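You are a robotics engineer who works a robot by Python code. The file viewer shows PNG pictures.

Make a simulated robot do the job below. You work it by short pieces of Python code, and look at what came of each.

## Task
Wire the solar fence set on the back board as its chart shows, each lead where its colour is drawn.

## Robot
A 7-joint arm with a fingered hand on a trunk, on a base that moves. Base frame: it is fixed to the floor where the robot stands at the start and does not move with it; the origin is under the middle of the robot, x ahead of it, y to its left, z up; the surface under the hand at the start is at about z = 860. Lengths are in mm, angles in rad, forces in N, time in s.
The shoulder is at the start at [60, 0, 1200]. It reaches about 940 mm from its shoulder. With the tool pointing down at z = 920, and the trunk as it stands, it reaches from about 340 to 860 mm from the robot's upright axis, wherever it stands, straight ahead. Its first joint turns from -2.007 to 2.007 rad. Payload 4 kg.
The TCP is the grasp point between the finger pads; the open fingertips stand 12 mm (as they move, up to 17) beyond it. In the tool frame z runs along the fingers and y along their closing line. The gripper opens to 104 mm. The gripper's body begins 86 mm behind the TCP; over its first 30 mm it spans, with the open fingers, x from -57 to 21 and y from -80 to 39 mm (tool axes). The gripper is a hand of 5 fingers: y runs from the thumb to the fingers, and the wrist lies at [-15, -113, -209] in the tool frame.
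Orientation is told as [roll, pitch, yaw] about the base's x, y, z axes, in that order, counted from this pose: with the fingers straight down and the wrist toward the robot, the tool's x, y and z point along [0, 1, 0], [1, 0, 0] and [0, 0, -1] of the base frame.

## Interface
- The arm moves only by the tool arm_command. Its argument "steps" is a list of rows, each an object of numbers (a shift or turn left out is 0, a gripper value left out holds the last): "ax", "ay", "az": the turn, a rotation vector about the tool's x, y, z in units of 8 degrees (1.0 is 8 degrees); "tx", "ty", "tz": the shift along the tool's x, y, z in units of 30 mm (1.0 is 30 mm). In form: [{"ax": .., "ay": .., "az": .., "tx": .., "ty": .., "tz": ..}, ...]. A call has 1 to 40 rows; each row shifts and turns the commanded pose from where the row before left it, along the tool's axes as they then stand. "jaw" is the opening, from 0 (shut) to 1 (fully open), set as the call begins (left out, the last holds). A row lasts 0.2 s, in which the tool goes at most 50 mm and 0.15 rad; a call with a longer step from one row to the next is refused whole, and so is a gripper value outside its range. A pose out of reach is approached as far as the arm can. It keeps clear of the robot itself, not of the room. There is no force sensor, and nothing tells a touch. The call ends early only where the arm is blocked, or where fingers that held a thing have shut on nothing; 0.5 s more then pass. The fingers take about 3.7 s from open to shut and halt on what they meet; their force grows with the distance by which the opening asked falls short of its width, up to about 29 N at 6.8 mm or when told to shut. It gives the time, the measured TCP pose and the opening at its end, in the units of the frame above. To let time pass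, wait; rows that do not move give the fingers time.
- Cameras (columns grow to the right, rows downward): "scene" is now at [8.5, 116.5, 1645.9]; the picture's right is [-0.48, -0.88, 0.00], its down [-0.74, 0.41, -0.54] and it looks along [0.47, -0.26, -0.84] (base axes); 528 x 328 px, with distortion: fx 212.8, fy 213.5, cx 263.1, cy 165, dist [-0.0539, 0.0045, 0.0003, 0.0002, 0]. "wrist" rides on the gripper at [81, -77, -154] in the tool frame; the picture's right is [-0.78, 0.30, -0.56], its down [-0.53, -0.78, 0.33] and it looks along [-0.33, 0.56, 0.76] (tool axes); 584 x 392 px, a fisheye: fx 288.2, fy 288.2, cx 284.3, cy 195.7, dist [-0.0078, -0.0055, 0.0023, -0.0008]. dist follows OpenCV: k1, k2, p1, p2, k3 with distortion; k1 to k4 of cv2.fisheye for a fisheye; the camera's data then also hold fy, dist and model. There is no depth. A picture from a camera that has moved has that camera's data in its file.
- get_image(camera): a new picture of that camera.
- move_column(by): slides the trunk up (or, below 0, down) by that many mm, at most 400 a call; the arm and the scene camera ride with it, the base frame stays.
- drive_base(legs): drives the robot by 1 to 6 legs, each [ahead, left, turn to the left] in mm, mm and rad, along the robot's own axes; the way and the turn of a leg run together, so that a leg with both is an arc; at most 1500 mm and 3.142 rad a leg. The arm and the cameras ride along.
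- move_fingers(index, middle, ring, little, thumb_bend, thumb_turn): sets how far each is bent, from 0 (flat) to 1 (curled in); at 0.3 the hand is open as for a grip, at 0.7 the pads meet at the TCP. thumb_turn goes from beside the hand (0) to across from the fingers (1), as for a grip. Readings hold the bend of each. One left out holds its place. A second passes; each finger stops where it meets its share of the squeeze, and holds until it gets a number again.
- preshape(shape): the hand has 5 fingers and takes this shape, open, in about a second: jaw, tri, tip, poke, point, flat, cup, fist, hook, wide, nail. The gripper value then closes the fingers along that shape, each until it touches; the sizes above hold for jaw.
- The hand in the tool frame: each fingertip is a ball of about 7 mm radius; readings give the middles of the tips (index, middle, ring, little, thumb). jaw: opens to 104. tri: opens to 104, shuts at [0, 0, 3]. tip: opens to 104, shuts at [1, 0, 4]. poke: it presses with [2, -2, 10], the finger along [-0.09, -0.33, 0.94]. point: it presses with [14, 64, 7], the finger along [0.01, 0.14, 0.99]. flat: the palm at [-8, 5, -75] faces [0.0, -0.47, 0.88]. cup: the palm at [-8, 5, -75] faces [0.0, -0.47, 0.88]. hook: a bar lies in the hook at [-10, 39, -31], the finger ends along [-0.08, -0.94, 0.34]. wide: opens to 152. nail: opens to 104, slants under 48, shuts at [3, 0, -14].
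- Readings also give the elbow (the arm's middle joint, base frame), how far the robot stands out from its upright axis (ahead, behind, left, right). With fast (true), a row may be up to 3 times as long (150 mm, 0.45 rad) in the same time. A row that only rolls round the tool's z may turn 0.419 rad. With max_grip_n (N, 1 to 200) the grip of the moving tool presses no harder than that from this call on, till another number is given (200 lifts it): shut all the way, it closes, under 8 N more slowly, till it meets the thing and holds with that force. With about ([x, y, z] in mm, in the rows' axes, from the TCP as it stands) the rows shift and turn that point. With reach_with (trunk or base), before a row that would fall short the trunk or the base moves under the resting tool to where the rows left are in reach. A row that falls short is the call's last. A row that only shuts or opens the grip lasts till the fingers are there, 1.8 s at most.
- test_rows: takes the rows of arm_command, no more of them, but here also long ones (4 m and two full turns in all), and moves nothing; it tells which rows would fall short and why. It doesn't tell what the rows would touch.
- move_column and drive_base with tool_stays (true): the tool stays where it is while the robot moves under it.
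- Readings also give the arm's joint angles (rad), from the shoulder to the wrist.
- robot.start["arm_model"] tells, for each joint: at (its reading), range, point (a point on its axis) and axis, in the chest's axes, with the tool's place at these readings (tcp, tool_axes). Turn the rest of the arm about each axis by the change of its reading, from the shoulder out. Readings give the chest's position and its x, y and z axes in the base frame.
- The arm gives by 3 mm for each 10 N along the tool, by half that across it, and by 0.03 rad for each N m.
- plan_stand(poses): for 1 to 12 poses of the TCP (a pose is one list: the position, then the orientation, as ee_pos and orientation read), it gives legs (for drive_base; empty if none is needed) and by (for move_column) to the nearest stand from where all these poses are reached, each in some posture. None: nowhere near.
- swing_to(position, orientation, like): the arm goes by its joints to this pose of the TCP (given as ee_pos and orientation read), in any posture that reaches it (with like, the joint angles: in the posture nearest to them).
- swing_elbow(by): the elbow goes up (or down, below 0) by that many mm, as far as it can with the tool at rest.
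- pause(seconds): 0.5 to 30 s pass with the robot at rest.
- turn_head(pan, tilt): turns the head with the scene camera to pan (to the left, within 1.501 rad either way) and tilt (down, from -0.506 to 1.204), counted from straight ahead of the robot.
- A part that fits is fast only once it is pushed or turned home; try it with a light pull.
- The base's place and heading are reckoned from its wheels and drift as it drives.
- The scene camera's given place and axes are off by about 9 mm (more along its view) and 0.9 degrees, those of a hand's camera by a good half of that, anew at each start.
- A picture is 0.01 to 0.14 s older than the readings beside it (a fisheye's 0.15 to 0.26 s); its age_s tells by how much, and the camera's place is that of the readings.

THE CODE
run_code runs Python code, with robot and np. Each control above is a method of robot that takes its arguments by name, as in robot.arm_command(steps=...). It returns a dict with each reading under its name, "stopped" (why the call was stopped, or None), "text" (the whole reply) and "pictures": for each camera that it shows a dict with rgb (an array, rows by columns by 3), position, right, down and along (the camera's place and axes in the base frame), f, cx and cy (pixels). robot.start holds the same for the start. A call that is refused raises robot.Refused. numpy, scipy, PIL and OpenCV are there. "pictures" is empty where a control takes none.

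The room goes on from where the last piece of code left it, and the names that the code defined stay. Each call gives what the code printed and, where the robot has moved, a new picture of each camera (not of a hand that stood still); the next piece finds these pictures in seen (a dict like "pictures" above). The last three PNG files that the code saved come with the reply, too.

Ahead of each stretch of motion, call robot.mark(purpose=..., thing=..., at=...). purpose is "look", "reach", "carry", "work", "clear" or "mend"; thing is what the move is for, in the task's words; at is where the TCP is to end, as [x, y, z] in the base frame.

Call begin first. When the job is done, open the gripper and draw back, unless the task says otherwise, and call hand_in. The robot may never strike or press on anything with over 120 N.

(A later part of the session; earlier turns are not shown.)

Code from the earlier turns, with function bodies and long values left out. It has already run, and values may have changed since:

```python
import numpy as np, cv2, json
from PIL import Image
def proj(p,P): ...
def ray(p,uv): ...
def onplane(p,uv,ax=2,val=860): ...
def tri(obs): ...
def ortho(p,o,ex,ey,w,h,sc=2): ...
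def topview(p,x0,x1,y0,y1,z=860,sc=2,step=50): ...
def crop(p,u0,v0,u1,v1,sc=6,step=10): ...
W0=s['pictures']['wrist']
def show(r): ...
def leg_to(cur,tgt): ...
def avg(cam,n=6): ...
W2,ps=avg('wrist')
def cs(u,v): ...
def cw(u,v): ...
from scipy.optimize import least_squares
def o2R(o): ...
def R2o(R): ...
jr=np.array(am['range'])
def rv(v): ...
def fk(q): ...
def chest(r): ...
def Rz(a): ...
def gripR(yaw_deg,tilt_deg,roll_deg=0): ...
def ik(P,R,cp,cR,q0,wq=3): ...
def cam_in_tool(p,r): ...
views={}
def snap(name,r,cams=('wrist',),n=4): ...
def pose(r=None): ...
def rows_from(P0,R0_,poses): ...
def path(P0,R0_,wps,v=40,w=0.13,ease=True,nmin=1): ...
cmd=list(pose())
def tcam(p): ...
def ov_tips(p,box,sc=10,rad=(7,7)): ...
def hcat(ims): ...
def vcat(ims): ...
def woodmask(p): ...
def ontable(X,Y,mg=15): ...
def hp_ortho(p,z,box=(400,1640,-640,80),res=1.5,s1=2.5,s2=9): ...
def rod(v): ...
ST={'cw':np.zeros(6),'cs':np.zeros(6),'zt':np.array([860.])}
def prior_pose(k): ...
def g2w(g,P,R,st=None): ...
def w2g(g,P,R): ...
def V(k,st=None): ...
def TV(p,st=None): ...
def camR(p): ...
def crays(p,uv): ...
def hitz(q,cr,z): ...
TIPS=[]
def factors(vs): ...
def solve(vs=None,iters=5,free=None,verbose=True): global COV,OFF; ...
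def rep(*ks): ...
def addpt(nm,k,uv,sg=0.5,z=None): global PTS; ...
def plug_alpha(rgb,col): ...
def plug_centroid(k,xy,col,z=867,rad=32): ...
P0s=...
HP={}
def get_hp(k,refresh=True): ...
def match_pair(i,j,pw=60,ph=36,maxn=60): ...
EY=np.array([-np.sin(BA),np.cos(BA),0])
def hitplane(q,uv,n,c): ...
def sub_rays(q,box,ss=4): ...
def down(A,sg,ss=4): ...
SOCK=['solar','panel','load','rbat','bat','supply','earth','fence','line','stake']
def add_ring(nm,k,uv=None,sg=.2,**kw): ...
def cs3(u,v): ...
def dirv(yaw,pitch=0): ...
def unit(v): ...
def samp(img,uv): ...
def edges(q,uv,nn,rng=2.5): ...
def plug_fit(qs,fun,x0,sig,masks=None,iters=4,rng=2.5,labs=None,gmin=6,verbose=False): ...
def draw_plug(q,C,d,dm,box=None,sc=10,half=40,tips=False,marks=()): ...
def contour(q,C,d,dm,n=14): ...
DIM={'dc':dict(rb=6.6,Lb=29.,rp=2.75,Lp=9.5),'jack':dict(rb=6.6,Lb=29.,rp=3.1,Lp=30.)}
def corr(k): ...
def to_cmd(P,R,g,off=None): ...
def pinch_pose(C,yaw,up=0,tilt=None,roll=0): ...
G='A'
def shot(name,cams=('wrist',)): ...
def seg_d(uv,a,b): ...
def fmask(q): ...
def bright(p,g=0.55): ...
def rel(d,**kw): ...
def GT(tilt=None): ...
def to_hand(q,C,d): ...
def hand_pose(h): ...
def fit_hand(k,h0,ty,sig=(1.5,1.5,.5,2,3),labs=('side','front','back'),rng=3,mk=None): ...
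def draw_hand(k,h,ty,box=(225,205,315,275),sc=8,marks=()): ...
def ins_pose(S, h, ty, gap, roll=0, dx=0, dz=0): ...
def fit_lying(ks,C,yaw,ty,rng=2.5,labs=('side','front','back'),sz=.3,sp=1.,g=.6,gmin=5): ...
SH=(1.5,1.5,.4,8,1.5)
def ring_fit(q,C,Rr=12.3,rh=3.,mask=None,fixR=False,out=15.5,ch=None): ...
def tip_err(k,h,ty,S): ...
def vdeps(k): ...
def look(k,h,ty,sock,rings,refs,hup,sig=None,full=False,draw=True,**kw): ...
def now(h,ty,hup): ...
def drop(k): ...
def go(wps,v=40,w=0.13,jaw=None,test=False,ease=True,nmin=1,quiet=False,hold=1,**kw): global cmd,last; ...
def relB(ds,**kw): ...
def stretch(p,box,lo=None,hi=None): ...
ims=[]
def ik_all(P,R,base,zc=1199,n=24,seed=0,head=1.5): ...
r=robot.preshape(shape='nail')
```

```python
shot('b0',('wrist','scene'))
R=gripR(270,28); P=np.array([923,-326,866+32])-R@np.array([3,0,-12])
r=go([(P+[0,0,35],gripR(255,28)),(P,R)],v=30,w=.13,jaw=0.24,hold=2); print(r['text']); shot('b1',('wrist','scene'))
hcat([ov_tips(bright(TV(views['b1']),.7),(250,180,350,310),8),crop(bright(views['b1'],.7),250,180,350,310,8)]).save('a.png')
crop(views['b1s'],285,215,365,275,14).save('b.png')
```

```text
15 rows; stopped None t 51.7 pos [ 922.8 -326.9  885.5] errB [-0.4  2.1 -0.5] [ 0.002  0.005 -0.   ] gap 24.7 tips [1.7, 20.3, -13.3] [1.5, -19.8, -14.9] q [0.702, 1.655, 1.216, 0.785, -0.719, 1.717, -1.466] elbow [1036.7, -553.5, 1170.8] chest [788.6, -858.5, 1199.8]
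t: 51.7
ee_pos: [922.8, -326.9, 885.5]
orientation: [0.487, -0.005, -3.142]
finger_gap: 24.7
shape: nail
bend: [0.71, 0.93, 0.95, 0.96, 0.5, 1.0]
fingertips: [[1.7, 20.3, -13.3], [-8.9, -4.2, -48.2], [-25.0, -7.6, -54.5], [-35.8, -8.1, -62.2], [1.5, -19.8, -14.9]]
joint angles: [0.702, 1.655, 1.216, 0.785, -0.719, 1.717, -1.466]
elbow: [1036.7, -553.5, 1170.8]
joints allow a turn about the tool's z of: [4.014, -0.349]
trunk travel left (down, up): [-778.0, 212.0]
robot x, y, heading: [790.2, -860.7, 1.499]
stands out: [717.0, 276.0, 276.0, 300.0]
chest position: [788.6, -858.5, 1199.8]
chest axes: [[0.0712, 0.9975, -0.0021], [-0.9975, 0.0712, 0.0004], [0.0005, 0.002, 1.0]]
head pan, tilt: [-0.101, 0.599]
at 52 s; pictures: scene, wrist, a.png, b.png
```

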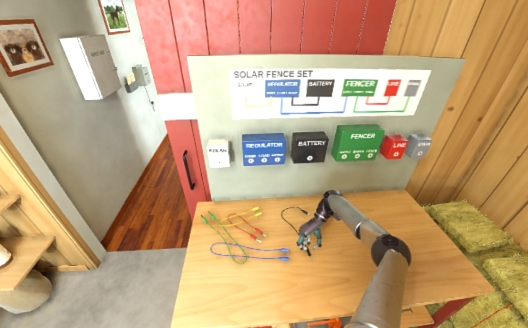

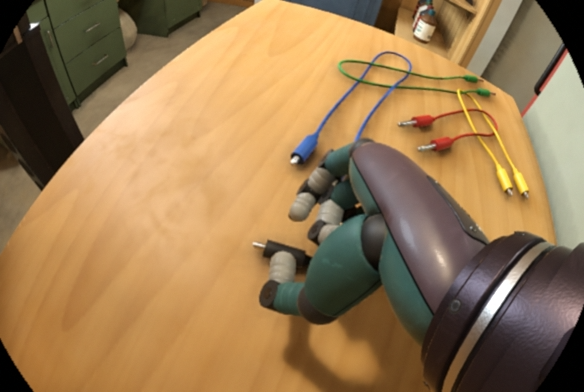

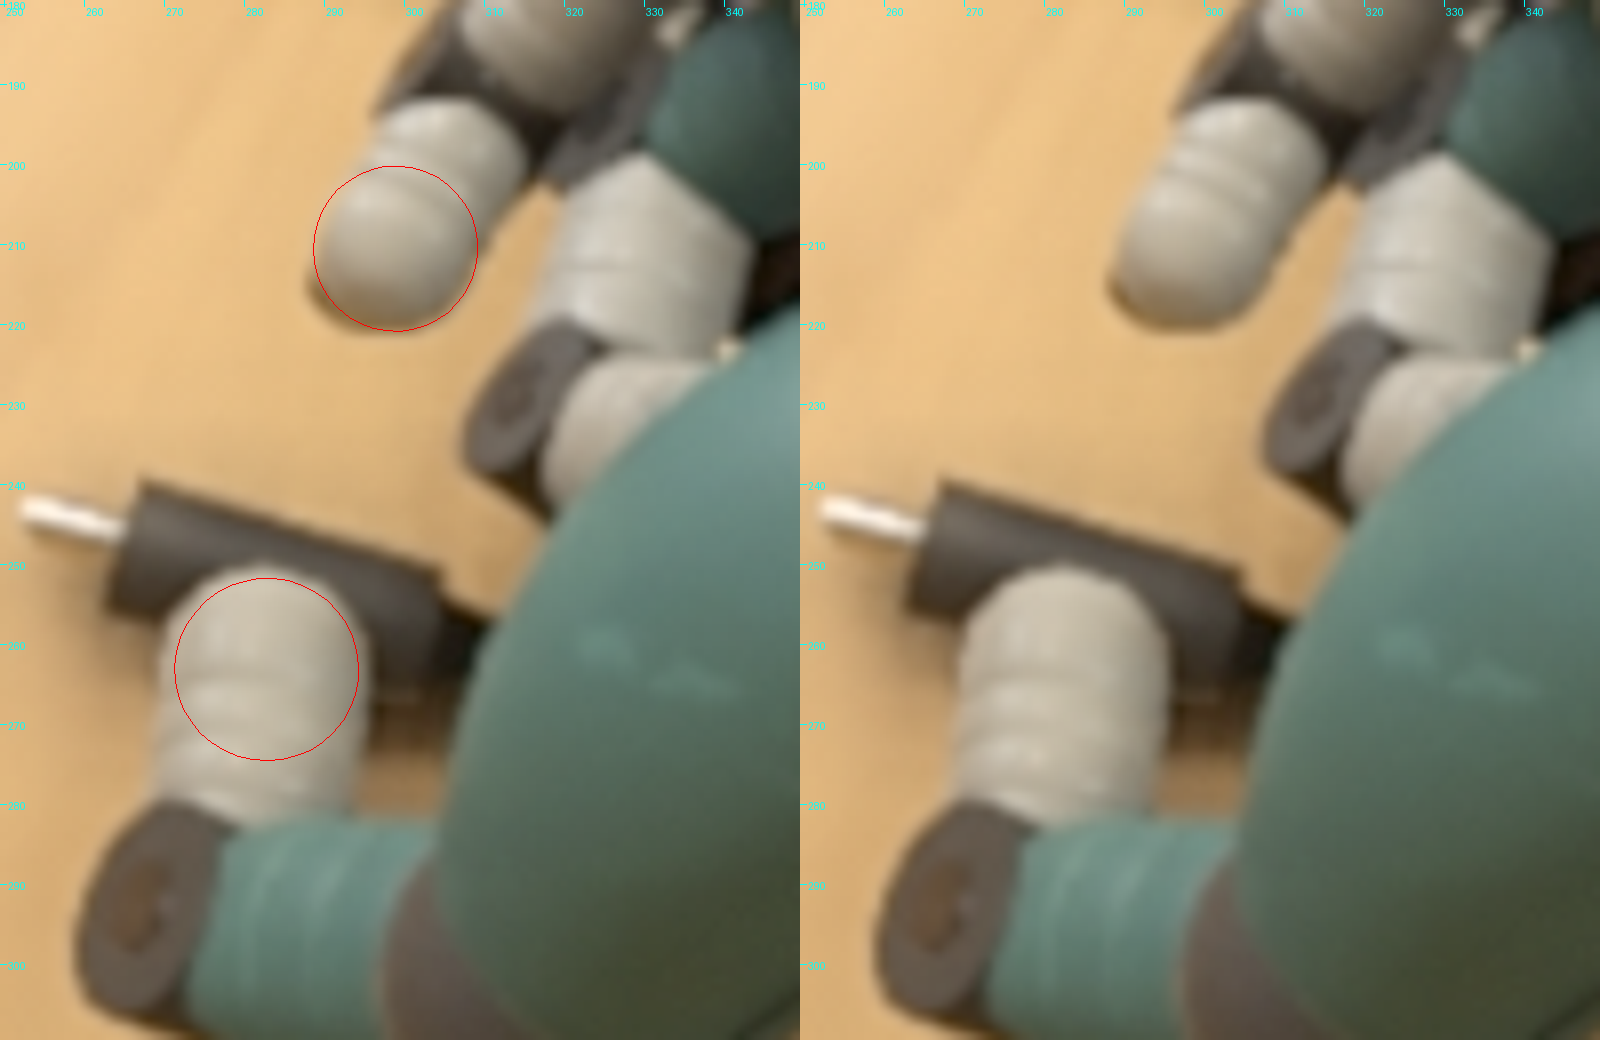

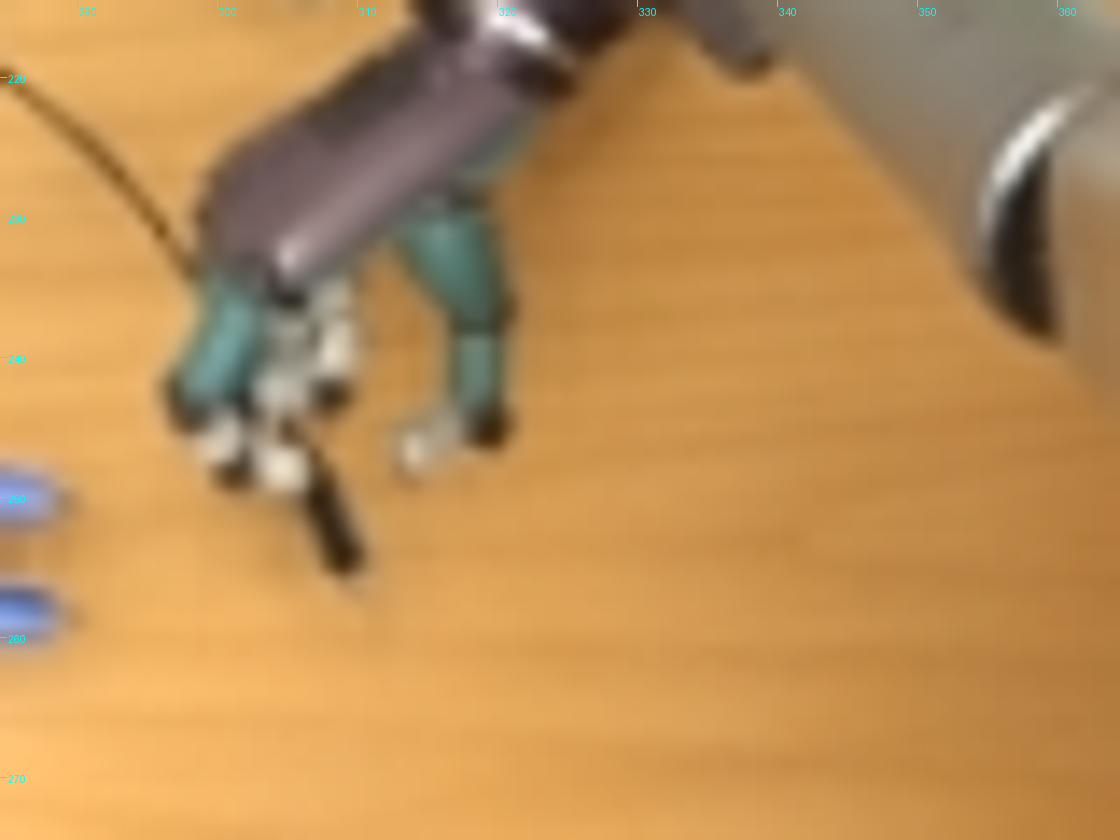

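```python
drop('a10'); drop('a11')
for k in('b0','b1','a1','a2','a3','a5','a8'): get_hp(k)
print([match_pair(i,'b0') for i in('a1','a2','a3')],[match_pair(i,'b1') for i in('a1','a3','a5','b0','w2')])
for nm,(col,x,y) in P0s.items():
    for k in('b0','b1'):
        if col=='black' or (k=='b1' and nm=='b1'): continue
        c=plug_centroid(k,ST['p'+nm][:2],col); print(nm,k,c)
        if c and c[2]>330: addpt(nm,k,c[1],0.8)
for nm in('b1','b2'):
    for k in('a4','a5'):
        c=plug_centroid(k,ST['p'+nm][:2],'blue'); print(nm,k,c); addpt(nm,k,c[1],1.)
add_ring('bat','b0'); add_ring('supply','b0')
def ball_fit(p,c,rmm,angs):
    t=TV(p); u=proj(t,c); rp=288.2*rmm/np.linalg.norm(np.array(c)-t['position']); a=np.radians(angs); nn=np.stack([np.cos(a),np.sin(a)],1)
    for it in range(4):
        off,g=edges(bright(t,.7),u+rp*nn,nn,2.5); w=np.clip(g/20,0,1); d=np.linalg.lstsq(nn*w[:,None],off*w,rcond=None)[0]; u=u+d
    return u,np.round(off-nn@d,1)
TIPS[:]=[]
for k,i,angs in [('a1',0,range(80,220,15)),('a1',4,range(175,250,10)),('a2',0,range(50,220,15)),('a2',4,range(175,290,15)),('a4',0,range(50,160,15)),('b1',0,[10,25,40,55,70,85,190,200]),('b1',4,range(185,365,15)),('b0',0,range(80,220,15)),('b0',4,range(175,250,10))]:
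    c=views[k]['r']['fingertips'][i]; u,res=ball_fit(views[k],c,7 if i==0 else 8.1,list(angs)); print(k,i,u,u-proj(TV(views[k]),c),res)
    if k!='b0': TIPS.append((c,u,.9))
solve(iters=4); rep('cw','cs','zt','vb0','vb1','va5','pbat'); ZT=ST['zt'][0]
t=TV(views['b1'])
for nm,uv,x in [('mid PIP',(324,193),-2),('mid DIP',(313.5,229),-2),('thumb IP',(267,293),10.5)]: print(nm,onplane(t,uv,0,x))
for k in('a5','a6'):
    q=V(k); print(k,[(q['P']+q['R']@q['r']['fingertips'][i])[2]-ZT for i in(0,4)])
x=fit_lying(['b1'],[923,-326],270,'dc')
```

```text
[9, 3, 6] [4, 3, 4, 3, 4]
b1 b0 (array([ 822.573, -296.84 ,  867.   ]), array([208.536, 241.164]), np.float64(472.6875))
b2 b0 (array([ 812.871, -335.387,  867.   ]), array([186.459, 260.379]), np.float64(451.125))
b2 b1 (array([ 812.318, -334.695,  867.   ]), array([306.356, 146.143]), np.float64(470.25))
r1 b0 (array([ 726.382, -178.407,  867.   ]), array([203.007, 155.468]), np.float64(439.8125))
r1 b1 (array([ 725.868, -178.404,  867.   ]), array([443.358, 142.319]), np.float64(493.25))
r2 b0 (array([ 696.502, -204.096,  867.   ]), array([179.511, 158.95 ]), np.float64(450.8125))
r2 b1 (array([ 696.786, -204.292,  867.   ]), array([424.415, 120.292]), np.float64(558.75))
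b1 a4 (array([ 824.177, -296.316,  867.   ]), array([165.317, 320.154]), np.float64(500.5625))
b1 a5 (array([ 824.155, -296.39 ,  867.   ]), array([155.465, 315.019]), np.float64(507.8125))
b2 a4 (array([ 814.17 , -335.027,  867.   ]), array([209.612, 291.419]), np.float64(500.4375))
b2 a5 (array([ 814.074, -334.853,  867.   ]), array([202.863, 284.558]), np.float64(500.8125))
bat b0 [450.11   5.65] R 12.34 rms 4.9 B [ 986.071   30.032 1159.346]
supply b0 [563.61  79.94] R 12.32 rms 4.0 B [1151.195   30.412 1159.441]
a1 0 [300.958 178.985] [-1.569  0.076] [-0.  -0.4 -0.1  0.   0.1  0.2  0.1  0.1 -0.1 -0.4]
a1 4 [250.789 324.292] [0.092 0.732] [-0.4 -0.2  0.4  0.3  0.  -0.1 -0.1 -0.2]
a2 0 [288.056 216.056] [ 0.842 -0.156] [-0.2 -0.4 -0.2 -0.1  0.1  0.1  0.2  0.2  0.1 -0.  -0.5 -0.4]
a2 4 [269.755 274.368] [1.135 0.736] [-0.4 -0.2  0.3  0.3  0.2  0.1 -0.4 -0.2]
a4 0 [286.255 221.275] [1.294 0.784] [ 0.2  0.  -0.1 -0.2 -0.1 -0.2  0.1  0.2]
b1 0 [299.318 210.535] [ 0.368 -0.056] [-0.  -0.3 -0.3 -0.3  0.   0.4 -0.3 -0.5]
b1 4 [282.463 263.856] [-0.39   0.649] [-0.1 -0.3  0.4  0.1  0.1 -0.  -0.  -0.3  0.1 -0.2  0.1  0.1]
b0 0 [298.775 183.832] [-0.01   2.063] [-0.6 -0.3  0.5 -0.2  0.2  0.2  0.1 -0.1 -0.1 -0.6]
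b0 4 [251.987 320.78 ] [1.11  0.278] [-0.5 -0.2  0.3  0.3  0.5  0.6 -1.2 -0.1]
chi2/m 0.29 2029
cw [-0.28 -4.97 -6.1  -8.25 -1.    0.74] +- [0.36 0.26 0.58 0.56 0.76 1.09]
cs [-3.73  1.39 -7.45 -4.57 -7.65 -9.56] +- [3.03 5.61 2.13 5.61 3.28 1.74]
zt [859.68] +- [0.78]
vb0 [ 0.38  0.36 -0.1  -0.42 -0.06  0.41] +- [0.39 0.38 0.33 1.16 0.9  0.71]
vb1 [ 0.3   0.02  1.03 -0.06 -1.33 -4.69] +- [0.48 0.36 0.31 1.16 1.25 0.97]
va5 [-0.65 -0.53 -0.58 -0.35 -0.17  1.73] +- [0.3  0.3  0.3  0.68 0.59 0.51]
pbat [ 986.02  -41.09 1159.66] +- [0.43 0.41 0.72]
mid PIP [ -2.     30.677 -31.706]
mid DIP [ -2.      2.728 -31.396]
thumb IP [ 10.5   -43.995 -25.185]
a5 [np.float64(8.900777843736819), np.float64(10.017482253452613)]
a6 [np.float64(8.33189056562776), np.float64(11.51333201466798)]
plug [ 922.31 -323.36  866.3   271.85   -0.05] [0.17 0.15 0.33 0.73 1.  ] 0.31
at 52 s; pictures: none, as the robot has not moved
```

```python
def woodmask(p):
    hsv=cv2.cvtColor(p['rgb'],cv2.COLOR_RGB2HSV).astype(int)
    m=(hsv[...,0]>=11)&(hsv[...,0]<=20)&(hsv[...,1]>80)&(hsv[...,2]>60)&(p['rgb'][...,1]<245)
    m=m.astype(np.uint8); m[:2]=0;m[-2:]=0;m[:,:2]=0;m[:,-2:]=0
    return cv2.erode(m,np.ones((7,7),np.uint8))
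for k in('b0','b1','a1','a2','a3','a5','w2','w0'): get_hp(k)
print([match_pair(i,'b0') for i in('a1','a2','a3','w2','w0')],[match_pair(i,'b1') for i in('a1','a3','a5','b0','w2','w0')])
solve(iters=3); rep('cw','zt','vb0','vb1'); ZT=ST['zt'][0]
x=fit_lying(['b1'],x,272,'dc'); off=corr('b1'); print(off[0])
TILT=28; PIN=np.array([1.8,0.3,-14.1]); K=x.copy()
r=go([to_cmd(*pinch_pose([K[0],K[1],ZT+9.3],K[3],8),G,off),to_cmd(*pinch_pose([K[0],K[1],ZT+9.3],K[3],0),G,off)],v=8,hold=2); shot('b2'); print(r['chest axes'][2])
def locate(k,refs):
    get_hp(k); n=[match_pair(i,k) for i in refs]; solve(iters=2,free=['v'+k],verbose=False); print(n,'dv',ST['v'+k].round(2))
locate('b2',['b1','b0','a3','a5','a1']); off=corr('b2'); print(off[0])
x=fit_lying(['b2'],K,K[3],'dc'); q=V('b2'); H0=to_hand(q,x[:3],dirv(x[3],x[4])); print('plug',H0,'pinch',GT().T@PIN,[(q['P']+q['R']@q['r']['fingertips'][i])[2]-ZT for i in(0,4)])
draw_hand('b2',H0,'dc',box=(240,185,335,300)).save('a.png')
vcat([Image.fromarray(np.clip(128+HP[k][2]*8000,0,255).astype(np.uint8)) for k in('b0','b1')]).save('b.png')
```

```text
[9, 4, 5, 10, 3] [5, 4, 4, 18, 5, 1]
chi2/m 0.3 2091
cw [-0.24 -5.05 -6.21 -8.09 -1.01  0.78] +- [0.36 0.25 0.58 0.54 0.76 1.09]
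zt [859.91] +- [0.77]
vb0 [ 0.31  0.4  -0.14 -0.18 -0.07  0.58] +- [0.38 0.37 0.29 1.03 0.79 0.57]
vb1 [ 0.51  0.07  0.96 -0.91 -0.15 -5.67] +- [0.46 0.35 0.3  0.86 0.86 0.65]
plug [ 922.64 -323.3   866.51  271.73   -0.05] [0.17 0.15 0.33 0.73 1.  ] 0.29
[0.715 1.838 0.793]
8 rows; stopped None t 53.4 pos [ 920.6 -329.1  856.1] errB [-1.8  0.9  1. ] [0.003 0.003 0.001] gap 24.7 tips [1.7, 20.3, -13.3] [1.5, -19.8, -14.9] q [0.667, 1.698, 1.187, 0.737, -0.738, 1.705, -1.525] elbow [1025.2, -545.4, 1154.7] chest [788.4, -858.6, 1199.8]
[0.0004, 0.0019, 1.0]
[23, 17, 3, 2, 6] dv [ 0.22 -0.52 -0.32 -1.76  1.19 -0.57]
[-0.964  1.135  0.859]
plug [ 923.78 -323.52  866.55  269.1     0.1 ] [0.19 0.17 0.35 0.78 1.  ] 0.45
plug [-5.422  2.552 10.575 -2.935  0.121] pinch [-5.03  -0.3   13.295] [np.float64(8.637605598719233), np.float64(9.91146123223109)]
at 53 s; pictures: scene, wrist, a.png, b.png
```

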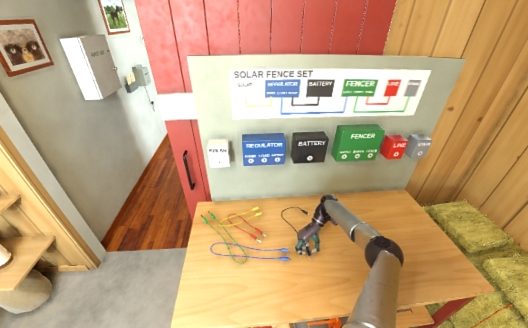

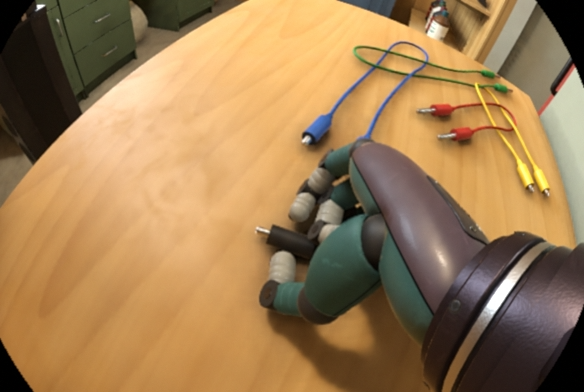

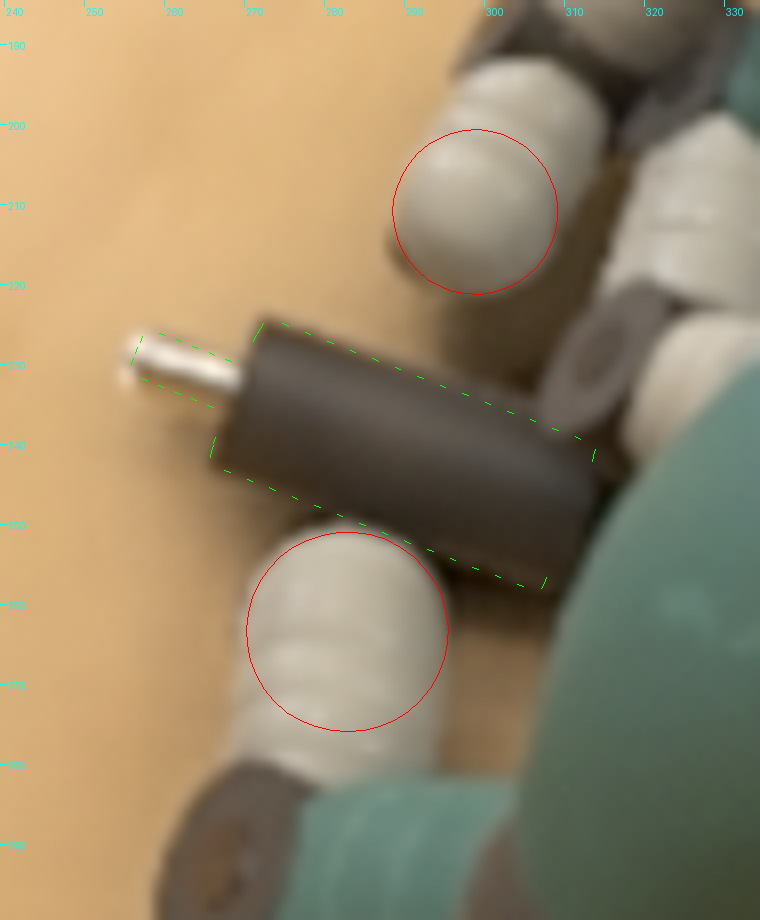

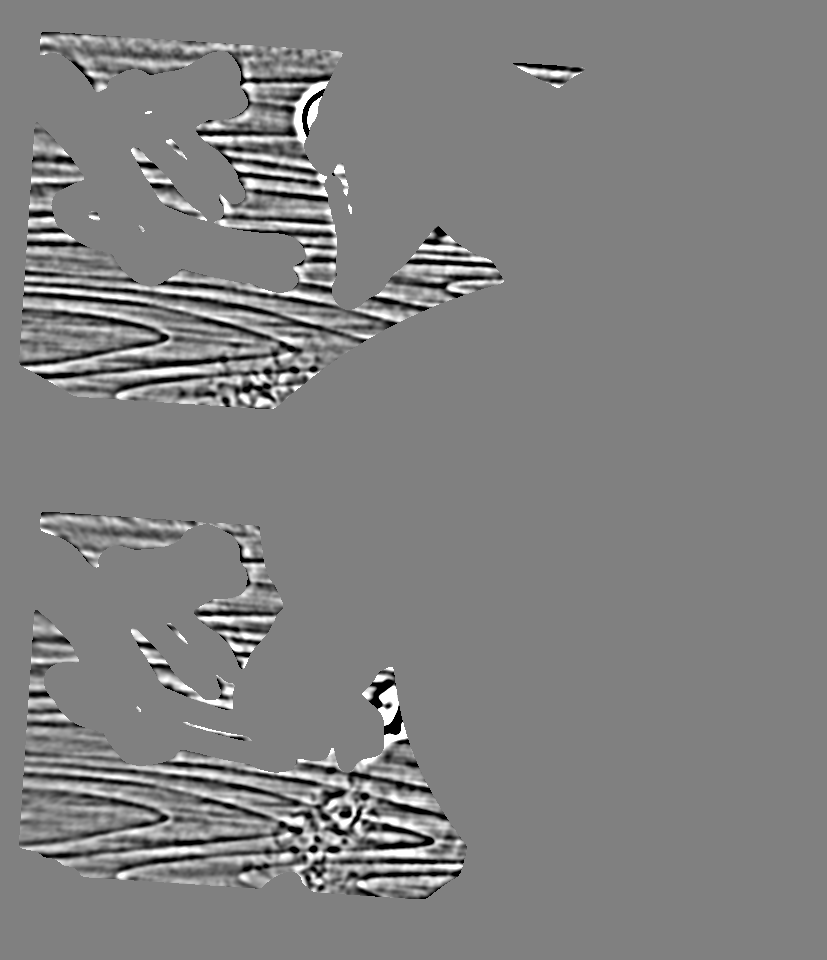

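```python
def relH(d,**kw): return go([(cmd[0]+cmd[1]@GT()@np.array(d,float),cmd[1])],**kw)
r=relH([0,2.6,-2.0],nmin=2,hold=0); print(r['chest axes'][2])
r=relH([0,0,0],jaw=0.0,max_grip_n=5,hold=2); print(r['chest axes'][2],r['bend']); shot('b3')
locate('b3',['b1','b0','b2','a5','a1'])
x=fit_lying(['b3'],x,x[3],'dc'); q=V('b3'); H0=to_hand(q,x[:3],dirv(x[3],x[4])); print('plug',H0,'tips',[GT().T@q['r']['fingertips'][i] for i in(0,4)],[(q['P']+q['R']@q['r']['fingertips'][i])[2]-ZT for i in(0,4)])
draw_hand('b3',H0,'dc',box=(240,185,335,300)).save('a.png')
```

```text
2 rows; stopped None t 54.3 pos [ 922.4 -328.   854.3] errB [-2.7  1.9  1.2] [0.003 0.003 0.001] gap 24.9 tips [1.7, 20.3, -13.3] [1.5, -19.8, -14.9] q [0.667, 1.705, 1.204, 0.728, -0.756, 1.714, -1.525] elbow [1025.1, -545.3, 1151.6] chest [790.5, -859.5, 1198.3]
[0.0003, 0.0018, 1.0]
3 rows; stopped None t 56.4 pos [ 924.2 -328.2  854.5] errB [-0.9  1.8  1.4] [0.003 0.003 0.001] gap 8.7 tips [3.2, 10.2, -14.7] [3.3, -13.6, -15.0] q [0.665, 1.707, 1.203, 0.723, -0.756, 1.716, -1.529] elbow [1026.0, -544.2, 1151.3] chest [790.8, -859.4, 1198.2]
[0.0006, 0.0019, 1.0] [0.74, 0.99, 1.0, 1.0, 0.5, 1.0]
[24, 18, 25, 3, 8] dv [-0.09  0.35 -0.93 -1.29  0.81 -1.62]
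plug [ 923.51 -322.21  866.4   260.78    0.03] [0.33 0.98 0.3  2.16 1.  ] 0.24
plug [ -5.841  -0.756  12.864 -11.232   0.098] tips [array([ -4.076, -10.2  ,  14.482]), array([-4.128, 13.6  , 14.793])] [np.float64(8.111412094453613), np.float64(8.426205292705504)]
at 56 s; pictures: scene, wrist, a.png
```

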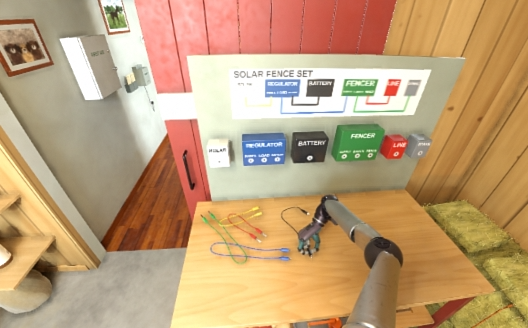

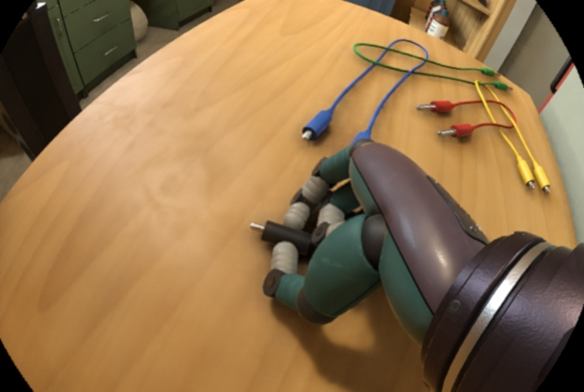

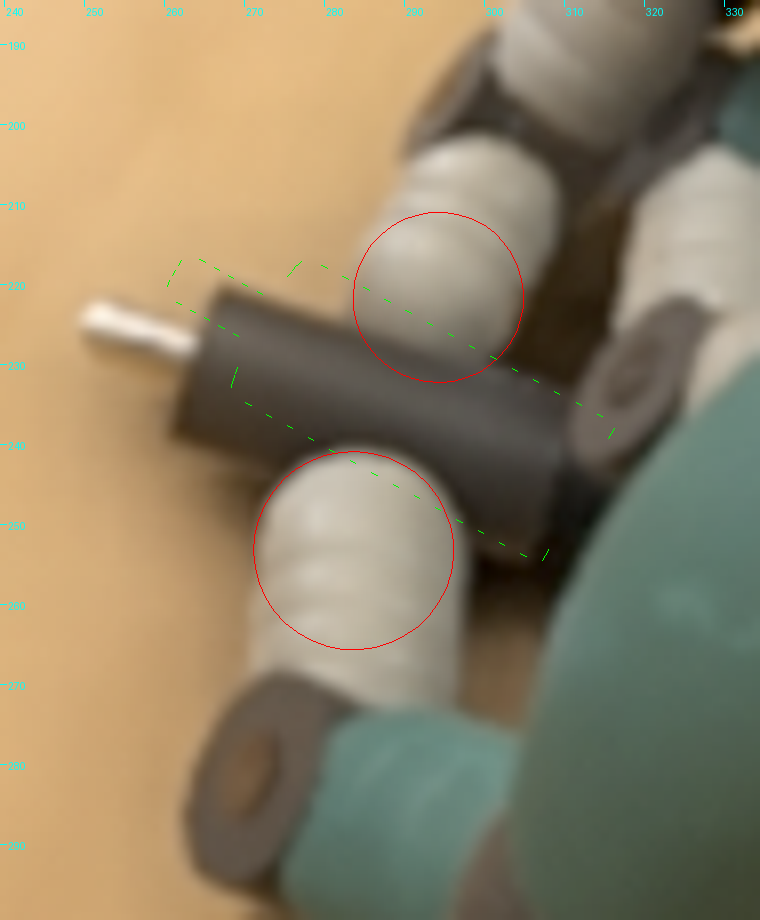

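```python
def fmask(q):
    if q['model']!='fisheye': return None
    t=TV(q); ci=proj(t,q['r']['fingertips'][0]); ct=proj(t,q['r']['fingertips'][4]); nail=q['r']['shape']=='nail'
    def m(uv,lab=None,sa=None):
        if nail: return (seg_d(uv,ci,ci+[15,-35])>10.5)&(seg_d(uv,ct,ct+[-3,35])>14.5)&(seg_d(uv,ct+[-8,32],[320,298])>17)&(seg_d(uv,[340,285],[350,248])>36)&(seg_d(uv,[316,235],[340,200])>8.5)
        return (seg_d(uv,ci,ci+[25,-30])>11.5)&(seg_d(uv,ct,ct+[5,8])>13.5)&(seg_d(uv,ct+[6,9],[320,282])>16.5)&(seg_d(uv,[335,275],[350,240])>37)&(seg_d(uv,[315,235],[340,200])>10.5)
    return m
def coarse(q,C,d,D,rng=9,arng=14,m=None):
    # image-space shift/turn search of the outline; returns the shifted centre and a point ahead (pixels)
    uv,nn,lab,sa=contour(q,C,d,D); k=np.isin(lab,['side','front','back']); uv,nn,lab=uv[k],nn[k],lab[k]; c=proj(q,C); f=proj(q,C+d*10); best=(-1,)
    img=cv2.GaussianBlur(q['rgb'].astype(np.float32),(0,0),.5); sh=np.array([(a,b) for a in np.arange(-rng,rng+.1,1.) for b in np.arange(-rng,rng+.1,1.)]); wt=np.where(lab=='front',2.,1.)
    for a in np.radians(np.arange(-arng,arng+.1,2)):
        M=np.array([[np.cos(a),-np.sin(a)],[np.sin(a),np.cos(a)]]); U=(uv-c)@M.T+c+sh[:,None]; N=nn@M.T
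        g=np.minimum(np.linalg.norm(samp(img,U+N*1.1)-samp(img,U-N*1.1),axis=2),70)*wt
        if m is not None: g=g*m(U.reshape(-1,2)).reshape(g.shape)
        sc=g.sum(1); i=sc.argmax()
        if sc[i]>best[0]: best=(sc[i],c+sh[i],M@(f-c)+c+sh[i])
    return best[1:]
def fit_lying(ks,C,yaw,ty,rng=2.,labs=('side','front','back'),sz=.3,sp=1.,g=.6,gmin=5,srch=9,arng=14):
    D=DIM[ty]; fun=lambda x:(x[:3],dirv(x[3],x[4]),D); z=ST['zt'][0]+6.5; C=np.array([C[0],C[1],z])
    if srch:
        q=bright(V(ks[-1]),g); c,f=coarse(q,C,dirv(yaw),D,srch,arng,m=fmask(q)); C=onplane(q,c,2,z); F=onplane(q,f,2,z)-C; yaw=yaw+(np.degrees(np.arctan2(F[1],F[0]))-yaw+180)%360-180
    x,sd,e=plug_fit([bright(V(k),g) for k in ks],fun,[C[0],C[1],z,yaw,0],[5,5,sz,10,sp],masks=[fmask(V(k)) for k in ks],labs=list(labs),rng=rng,gmin=gmin); print('plug',x.round(2),sd.round(2),round(e,2)); return x
def fit_hand(k,h0,ty,sig=None,labs=('side','front','back'),rng=2,mk=None,srch=6):
    q=bright(TV(views[k]),.7); D=DIM[ty]; m0=fmask(q); m=m0 if mk is None else (lambda uv,lab,sa:m0(uv)&mk(uv,lab,sa)); h0=np.array(h0,float)
    if srch:
        C,d=hand_pose(h0); c,f=coarse(q,C,d,D,srch,m=m0); u=GT()[:,2]; C1=hitplane(q,c,u,C@u)[0]; F=hitplane(q,f,u,(C+d*10)@u)[0]; h0=to_hand(q,C1,unit(F-C1))
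    x,sd,e=plug_fit([q],lambda h:hand_pose(h)+(D,),h0,sig or SH,masks=[m],labs=list(labs),rng=rng); print('in hand',k,x.round(2),sd.round(2),round(e,2),'tips',[(GT().T@q['r']['fingertips'][i]).round(1) for i in(0,4)]); return x
x=fit_lying(['b3'],[923.8,-325],269,'dc'); q=V('b3'); H0=to_hand(q,x[:3],dirv(x[3],x[4])); print(H0)
robot.mark(purpose="carry",thing="black lead's first plug",at=[985,-55,1148])
r=rel([0,0,28],v=10,hold=1); shot('b4')
H=fit_hand('b4',H0,'dc')
hcat([draw_hand('b3',H0,'dc',box=(240,185,335,300)),draw_hand('b4',H,'dc',box=(240,185,335,300))]).save('a.png')
```

```text
plug [ 925.58 -326.54  866.5   274.23   -0.01] [0.19 0.14 0.32 0.83 0.99] 0.29
[-1.439  1.162 12.963  2.211  0.051]
6 rows; stopped None t 57.9 pos [ 924.3 -327.9  881.5] errB [-0.8  2.1  0.4] [0.003 0.003 0.001] gap 7.7 tips [3.9, 10.1, -12.3] [3.3, -13.6, -15.0] q [0.689, 1.656, 1.21, 0.778, -0.731, 1.728, -1.492] elbow [1033.0, -548.6, 1170.1] chest [790.7, -859.3, 1198.2]
in hand b4 [-1.95  4.   12.85  2.91  0.24] [0.13 0.21 0.39 0.84 1.46] 0.2 tips [array([ -2.3, -10.1,  12.7]), array([-4.1, 13.6, 14.8])]
at 58 s; pictures: scene, wrist, a.png
```

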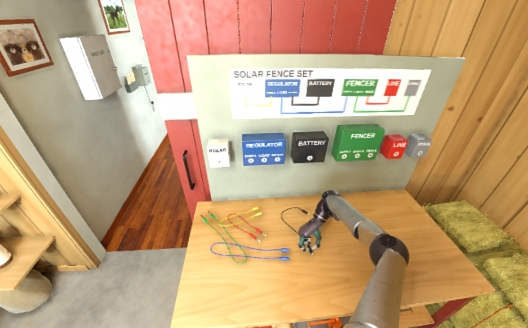

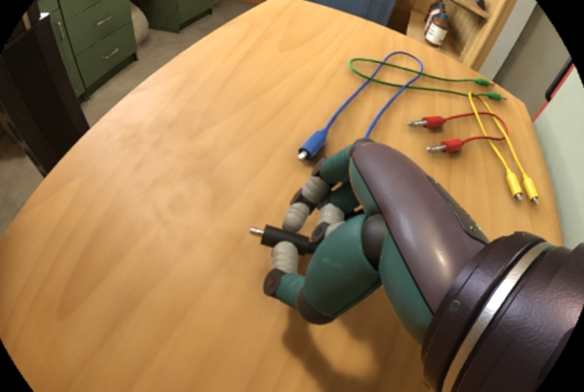

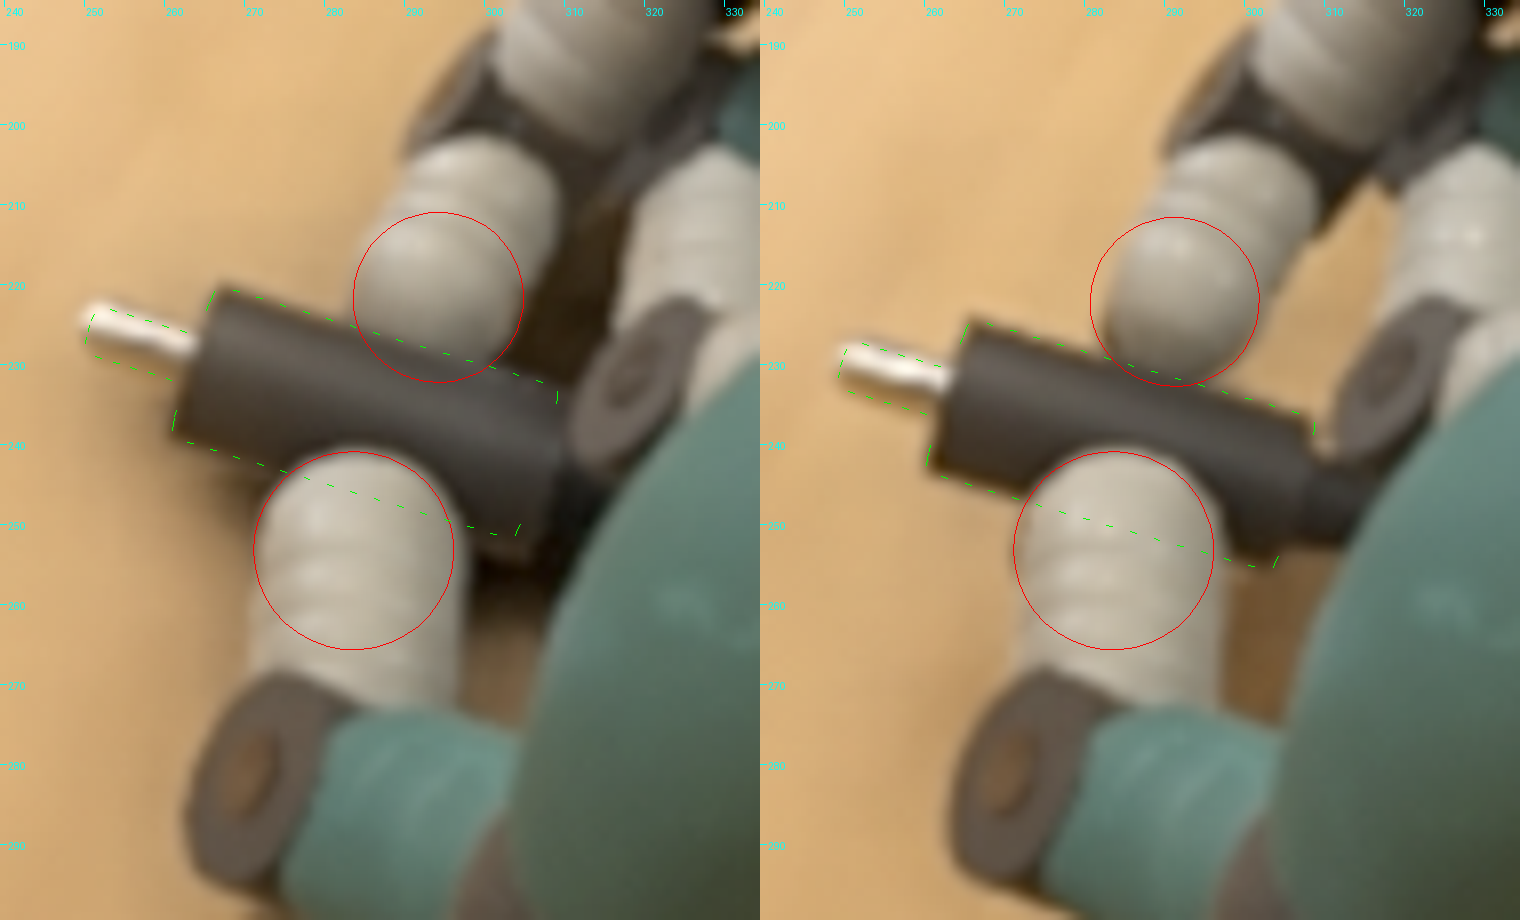

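```python
shot('b4',('wrist','scene'))
for k,h,tl in [('a7',[1.2,-.5,-6.3,.5,-.5],35),('a8',[2.4,-.3,-6.3,-6.7,-.5],35),('a9',[1.4,0,-6.3,-4.6,-.5],35),('a10',[.45,0,-6.3,1.3,-.5],35),('b2',[-5.4,2.5,10.6,-2.9,0],28),('b3',H0,28),('b4',H,28)]:
    TILT=tl; fit_hand(k,h,'dc',sig=(5,5,10,8,1.5),srch=0)
locate('b4',['b1','b0','b2'])
q=V('b4'); qs=V('b4s'); ims=[]
for nm in SOCK[1:8]: add_ring(nm,'b4s')
solve(iters=2,free=['vb4s'],verbose=False); qs=V('b4s')
for h in(H,H+[0,-2.8,-6,0,0]):
    c,d=hand_pose(h); qq=dict(qs,P=q['P'],R=q['R']); ims.append(draw_plug(qq,q['P']+q['R']@c,q['R']@d,DIM['dc'],box=(297,237,322,260),sc=32,tips=True))
hcat(ims).save('a.png')
draw_hand('b4',H,'dc',box=(240,195,335,280),sc=12).save('b.png')
```

```text
in hand a7 [ 0.    2.11  0.06  0.65 -0.63] [0.28 0.64 1.33 0.91 1.46] 0.13 tips [array([  5.5, -10.9,  -2.5]), array([ 2.3, 10.4, -1.9])]
in hand a8 [ 1.85  1.16 -2.37 -6.42 -0.48] [0.28 0.63 1.28 0.89 1.47] 0.11 tips [array([  4.5, -10.6,  -3.1]), array([ 4.4, 10.4, -1.2])]
in hand a9 [ 1.06  0.91 -3.77 -4.49 -0.46] [0.27 0.61 1.27 0.85 1.46] 0.12 tips [array([  4.5, -10.6,  -3.1]), array([ 2.4, 11.4, -1.6])]
in hand a10 [-0.07  1.39 -2.81  1.6  -0.62] [0.28 0.67 1.39 0.9  1.46] 0.11 tips [array([  4.5, -10.6,  -3.1]), array([ 2. , 10.6, -2.5])]
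in hand b2 [-5.77  4.71 15.47 -2.42  0.04] [0.22 0.96 2.05 0.88 1.48] 0.28 tips [array([ -4.7, -20.3,  12.5]), array([-5.7, 19.8, 13.9])]
in hand b3 [-2.41  5.59 21.84  1.93 -0.31] [0.14 0.58 1.11 1.04 1.53] 0.39 tips [array([ -4.1, -10.2,  14.5]), array([-4.1, 13.6, 14.8])]
in hand b4 [-1.9   3.61 12.05  2.89  0.21] [0.13 0.5  1.03 0.83 1.45] 0.18 tips [array([ -2.3, -10.1,  12.7]), array([-4.1, 13.6, 14.8])]
[26, 18, 24] dv [-0.7  -0.86 -2.41 -1.76  0.73 -0.24]
panel b4s [250.46 160.16] R 12.25 rms 8.3 B [ 716.99    28.622 1160.018]
load b4s [263.75 159.51] R 12.05 rms 19.2 B [ 776.588   28.479 1160.31 ]
rbat b4s [276.95 158.85] R 12.32 rms 8.0 B [ 836.458   29.504 1159.959]
bat b4s [309.4  157.49] R 12.74 rms 10.0 B [ 986.682   30.303 1158.923]
supply b4s [343.8 155.9] R 12.46 rms 6.9 B [1151.45    30.448 1159.136]
earth b4s [356.91 155.28] R 12.37 rms 11.1 B [1216.293   30.74  1159.18 ]
fence b4s [369.8  154.75] R 12.18 rms 8.9 B [1281.008   30.545 1159.1  ]
at 58 s; pictures: a.png, b.png
```

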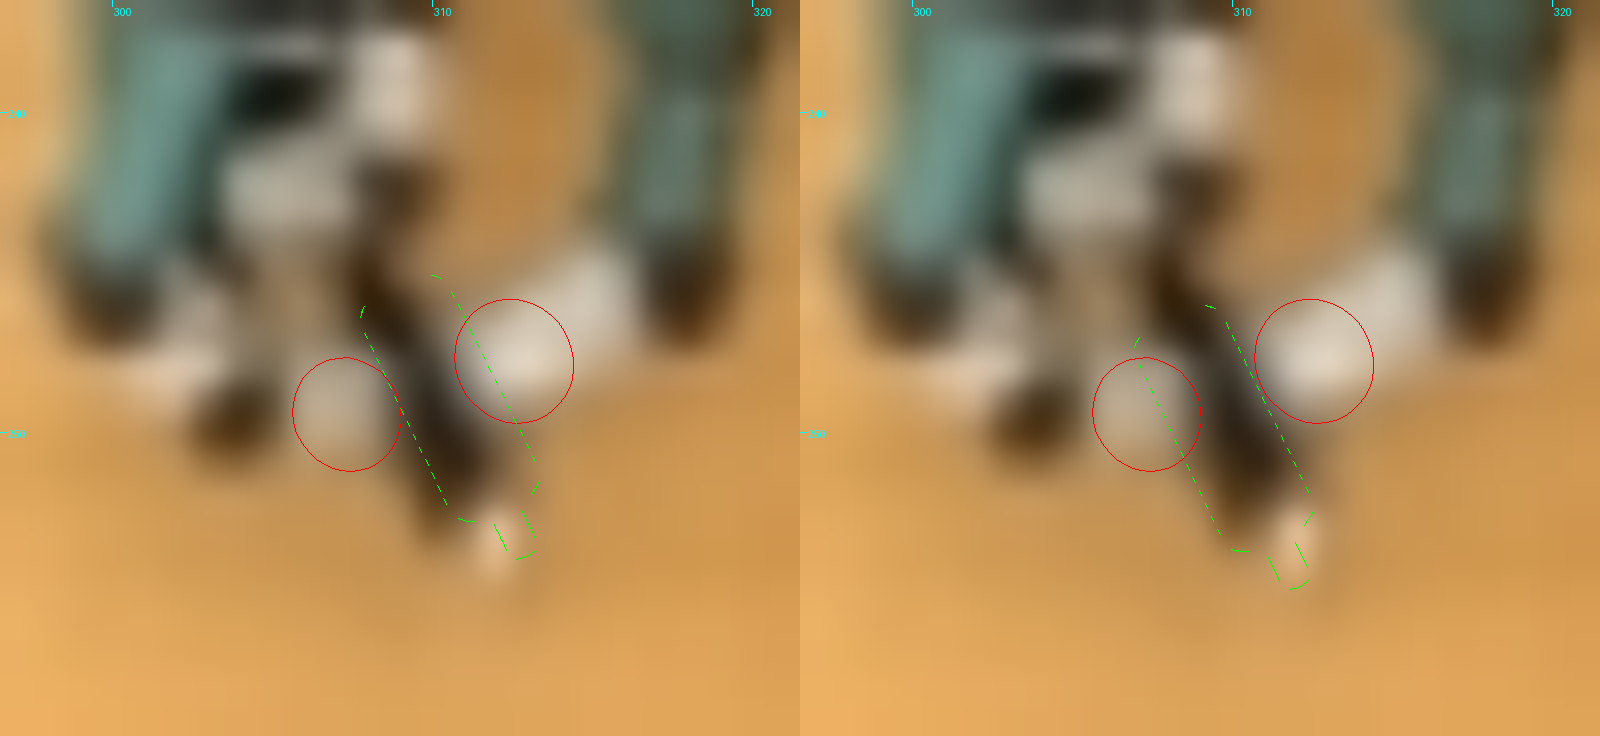

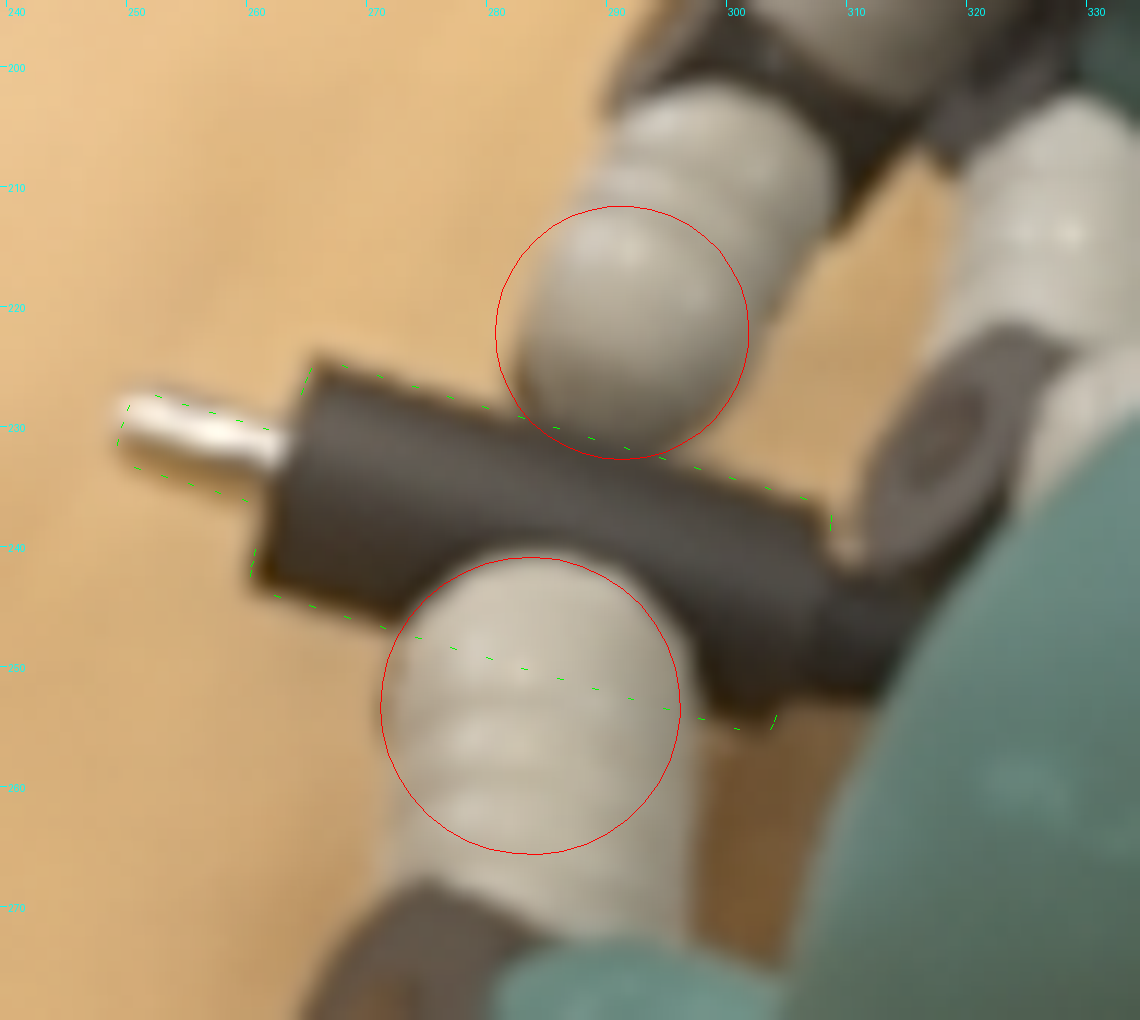

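```python
robot.mark(purpose="mend",thing="black lead's plug",at=(cmd[0]+[0,0,-28.5]).tolist())
r=rel([0,0,-28.5],v=9,hold=2); shot('b5'); print(r['chest axes'][2])
H5=fit_hand('b5',H0,'dc')
r=rel([0,0,0],jaw=0.0,max_grip_n=200,hold=2); shot('b6'); print(r['chest axes'][2])
H6=fit_hand('b6',H5,'dc')
hcat([draw_hand('b5',H5,'dc',box=(240,185,335,300)),draw_hand('b6',H6,'dc',box=(240,185,335,300))]).save('a.png')
```

```text
7 rows; stopped None t 60.0 pos [ 924.3 -328.5  855. ] errB [-0.8  1.5  2.4] [0.003 0.004 0.001] gap 7.7 tips [3.9, 10.1, -12.3] [3.9, -13.2, -14.4] q [0.663, 1.698, 1.187, 0.721, -0.738, 1.716, -1.534] elbow [1024.2, -545.3, 1153.6] chest [790.4, -859.9, 1198.2]
[0.0003, 0.0015, 1.0]
in hand b5 [-1.4   1.93 13.18  3.2  -0.1 ] [0.14 0.28 0.46 1.13 1.47] 0.29 tips [array([ -2.3, -10.1,  12.7]), array([-3.3, 13.2, 14.5])]
3 rows; stopped None t 60.9 pos [ 924.2 -328.8  855.3] errB [-0.9  1.2  2.7] [0.003 0.004 0.003] gap 6.7 tips [2.1, 9.2, -12.3] [3.2, -13.0, -15.4] q [0.665, 1.698, 1.187, 0.723, -0.738, 1.716, -1.534] elbow [1027.6, -544.6, 1154.9] chest [790.5, -859.9, 1198.2]
[0.0003, 0.0014, 1.0]
in hand b6 [-1.28  1.99 13.23  2.91 -0.07] [0.16 0.23 0.4  0.98 1.47] 0.21 tips [array([-3.9, -9.2, 11.8]), array([-4.4, 13. , 15.1])]
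at 61 s; pictures: scene, wrist, a.png
```

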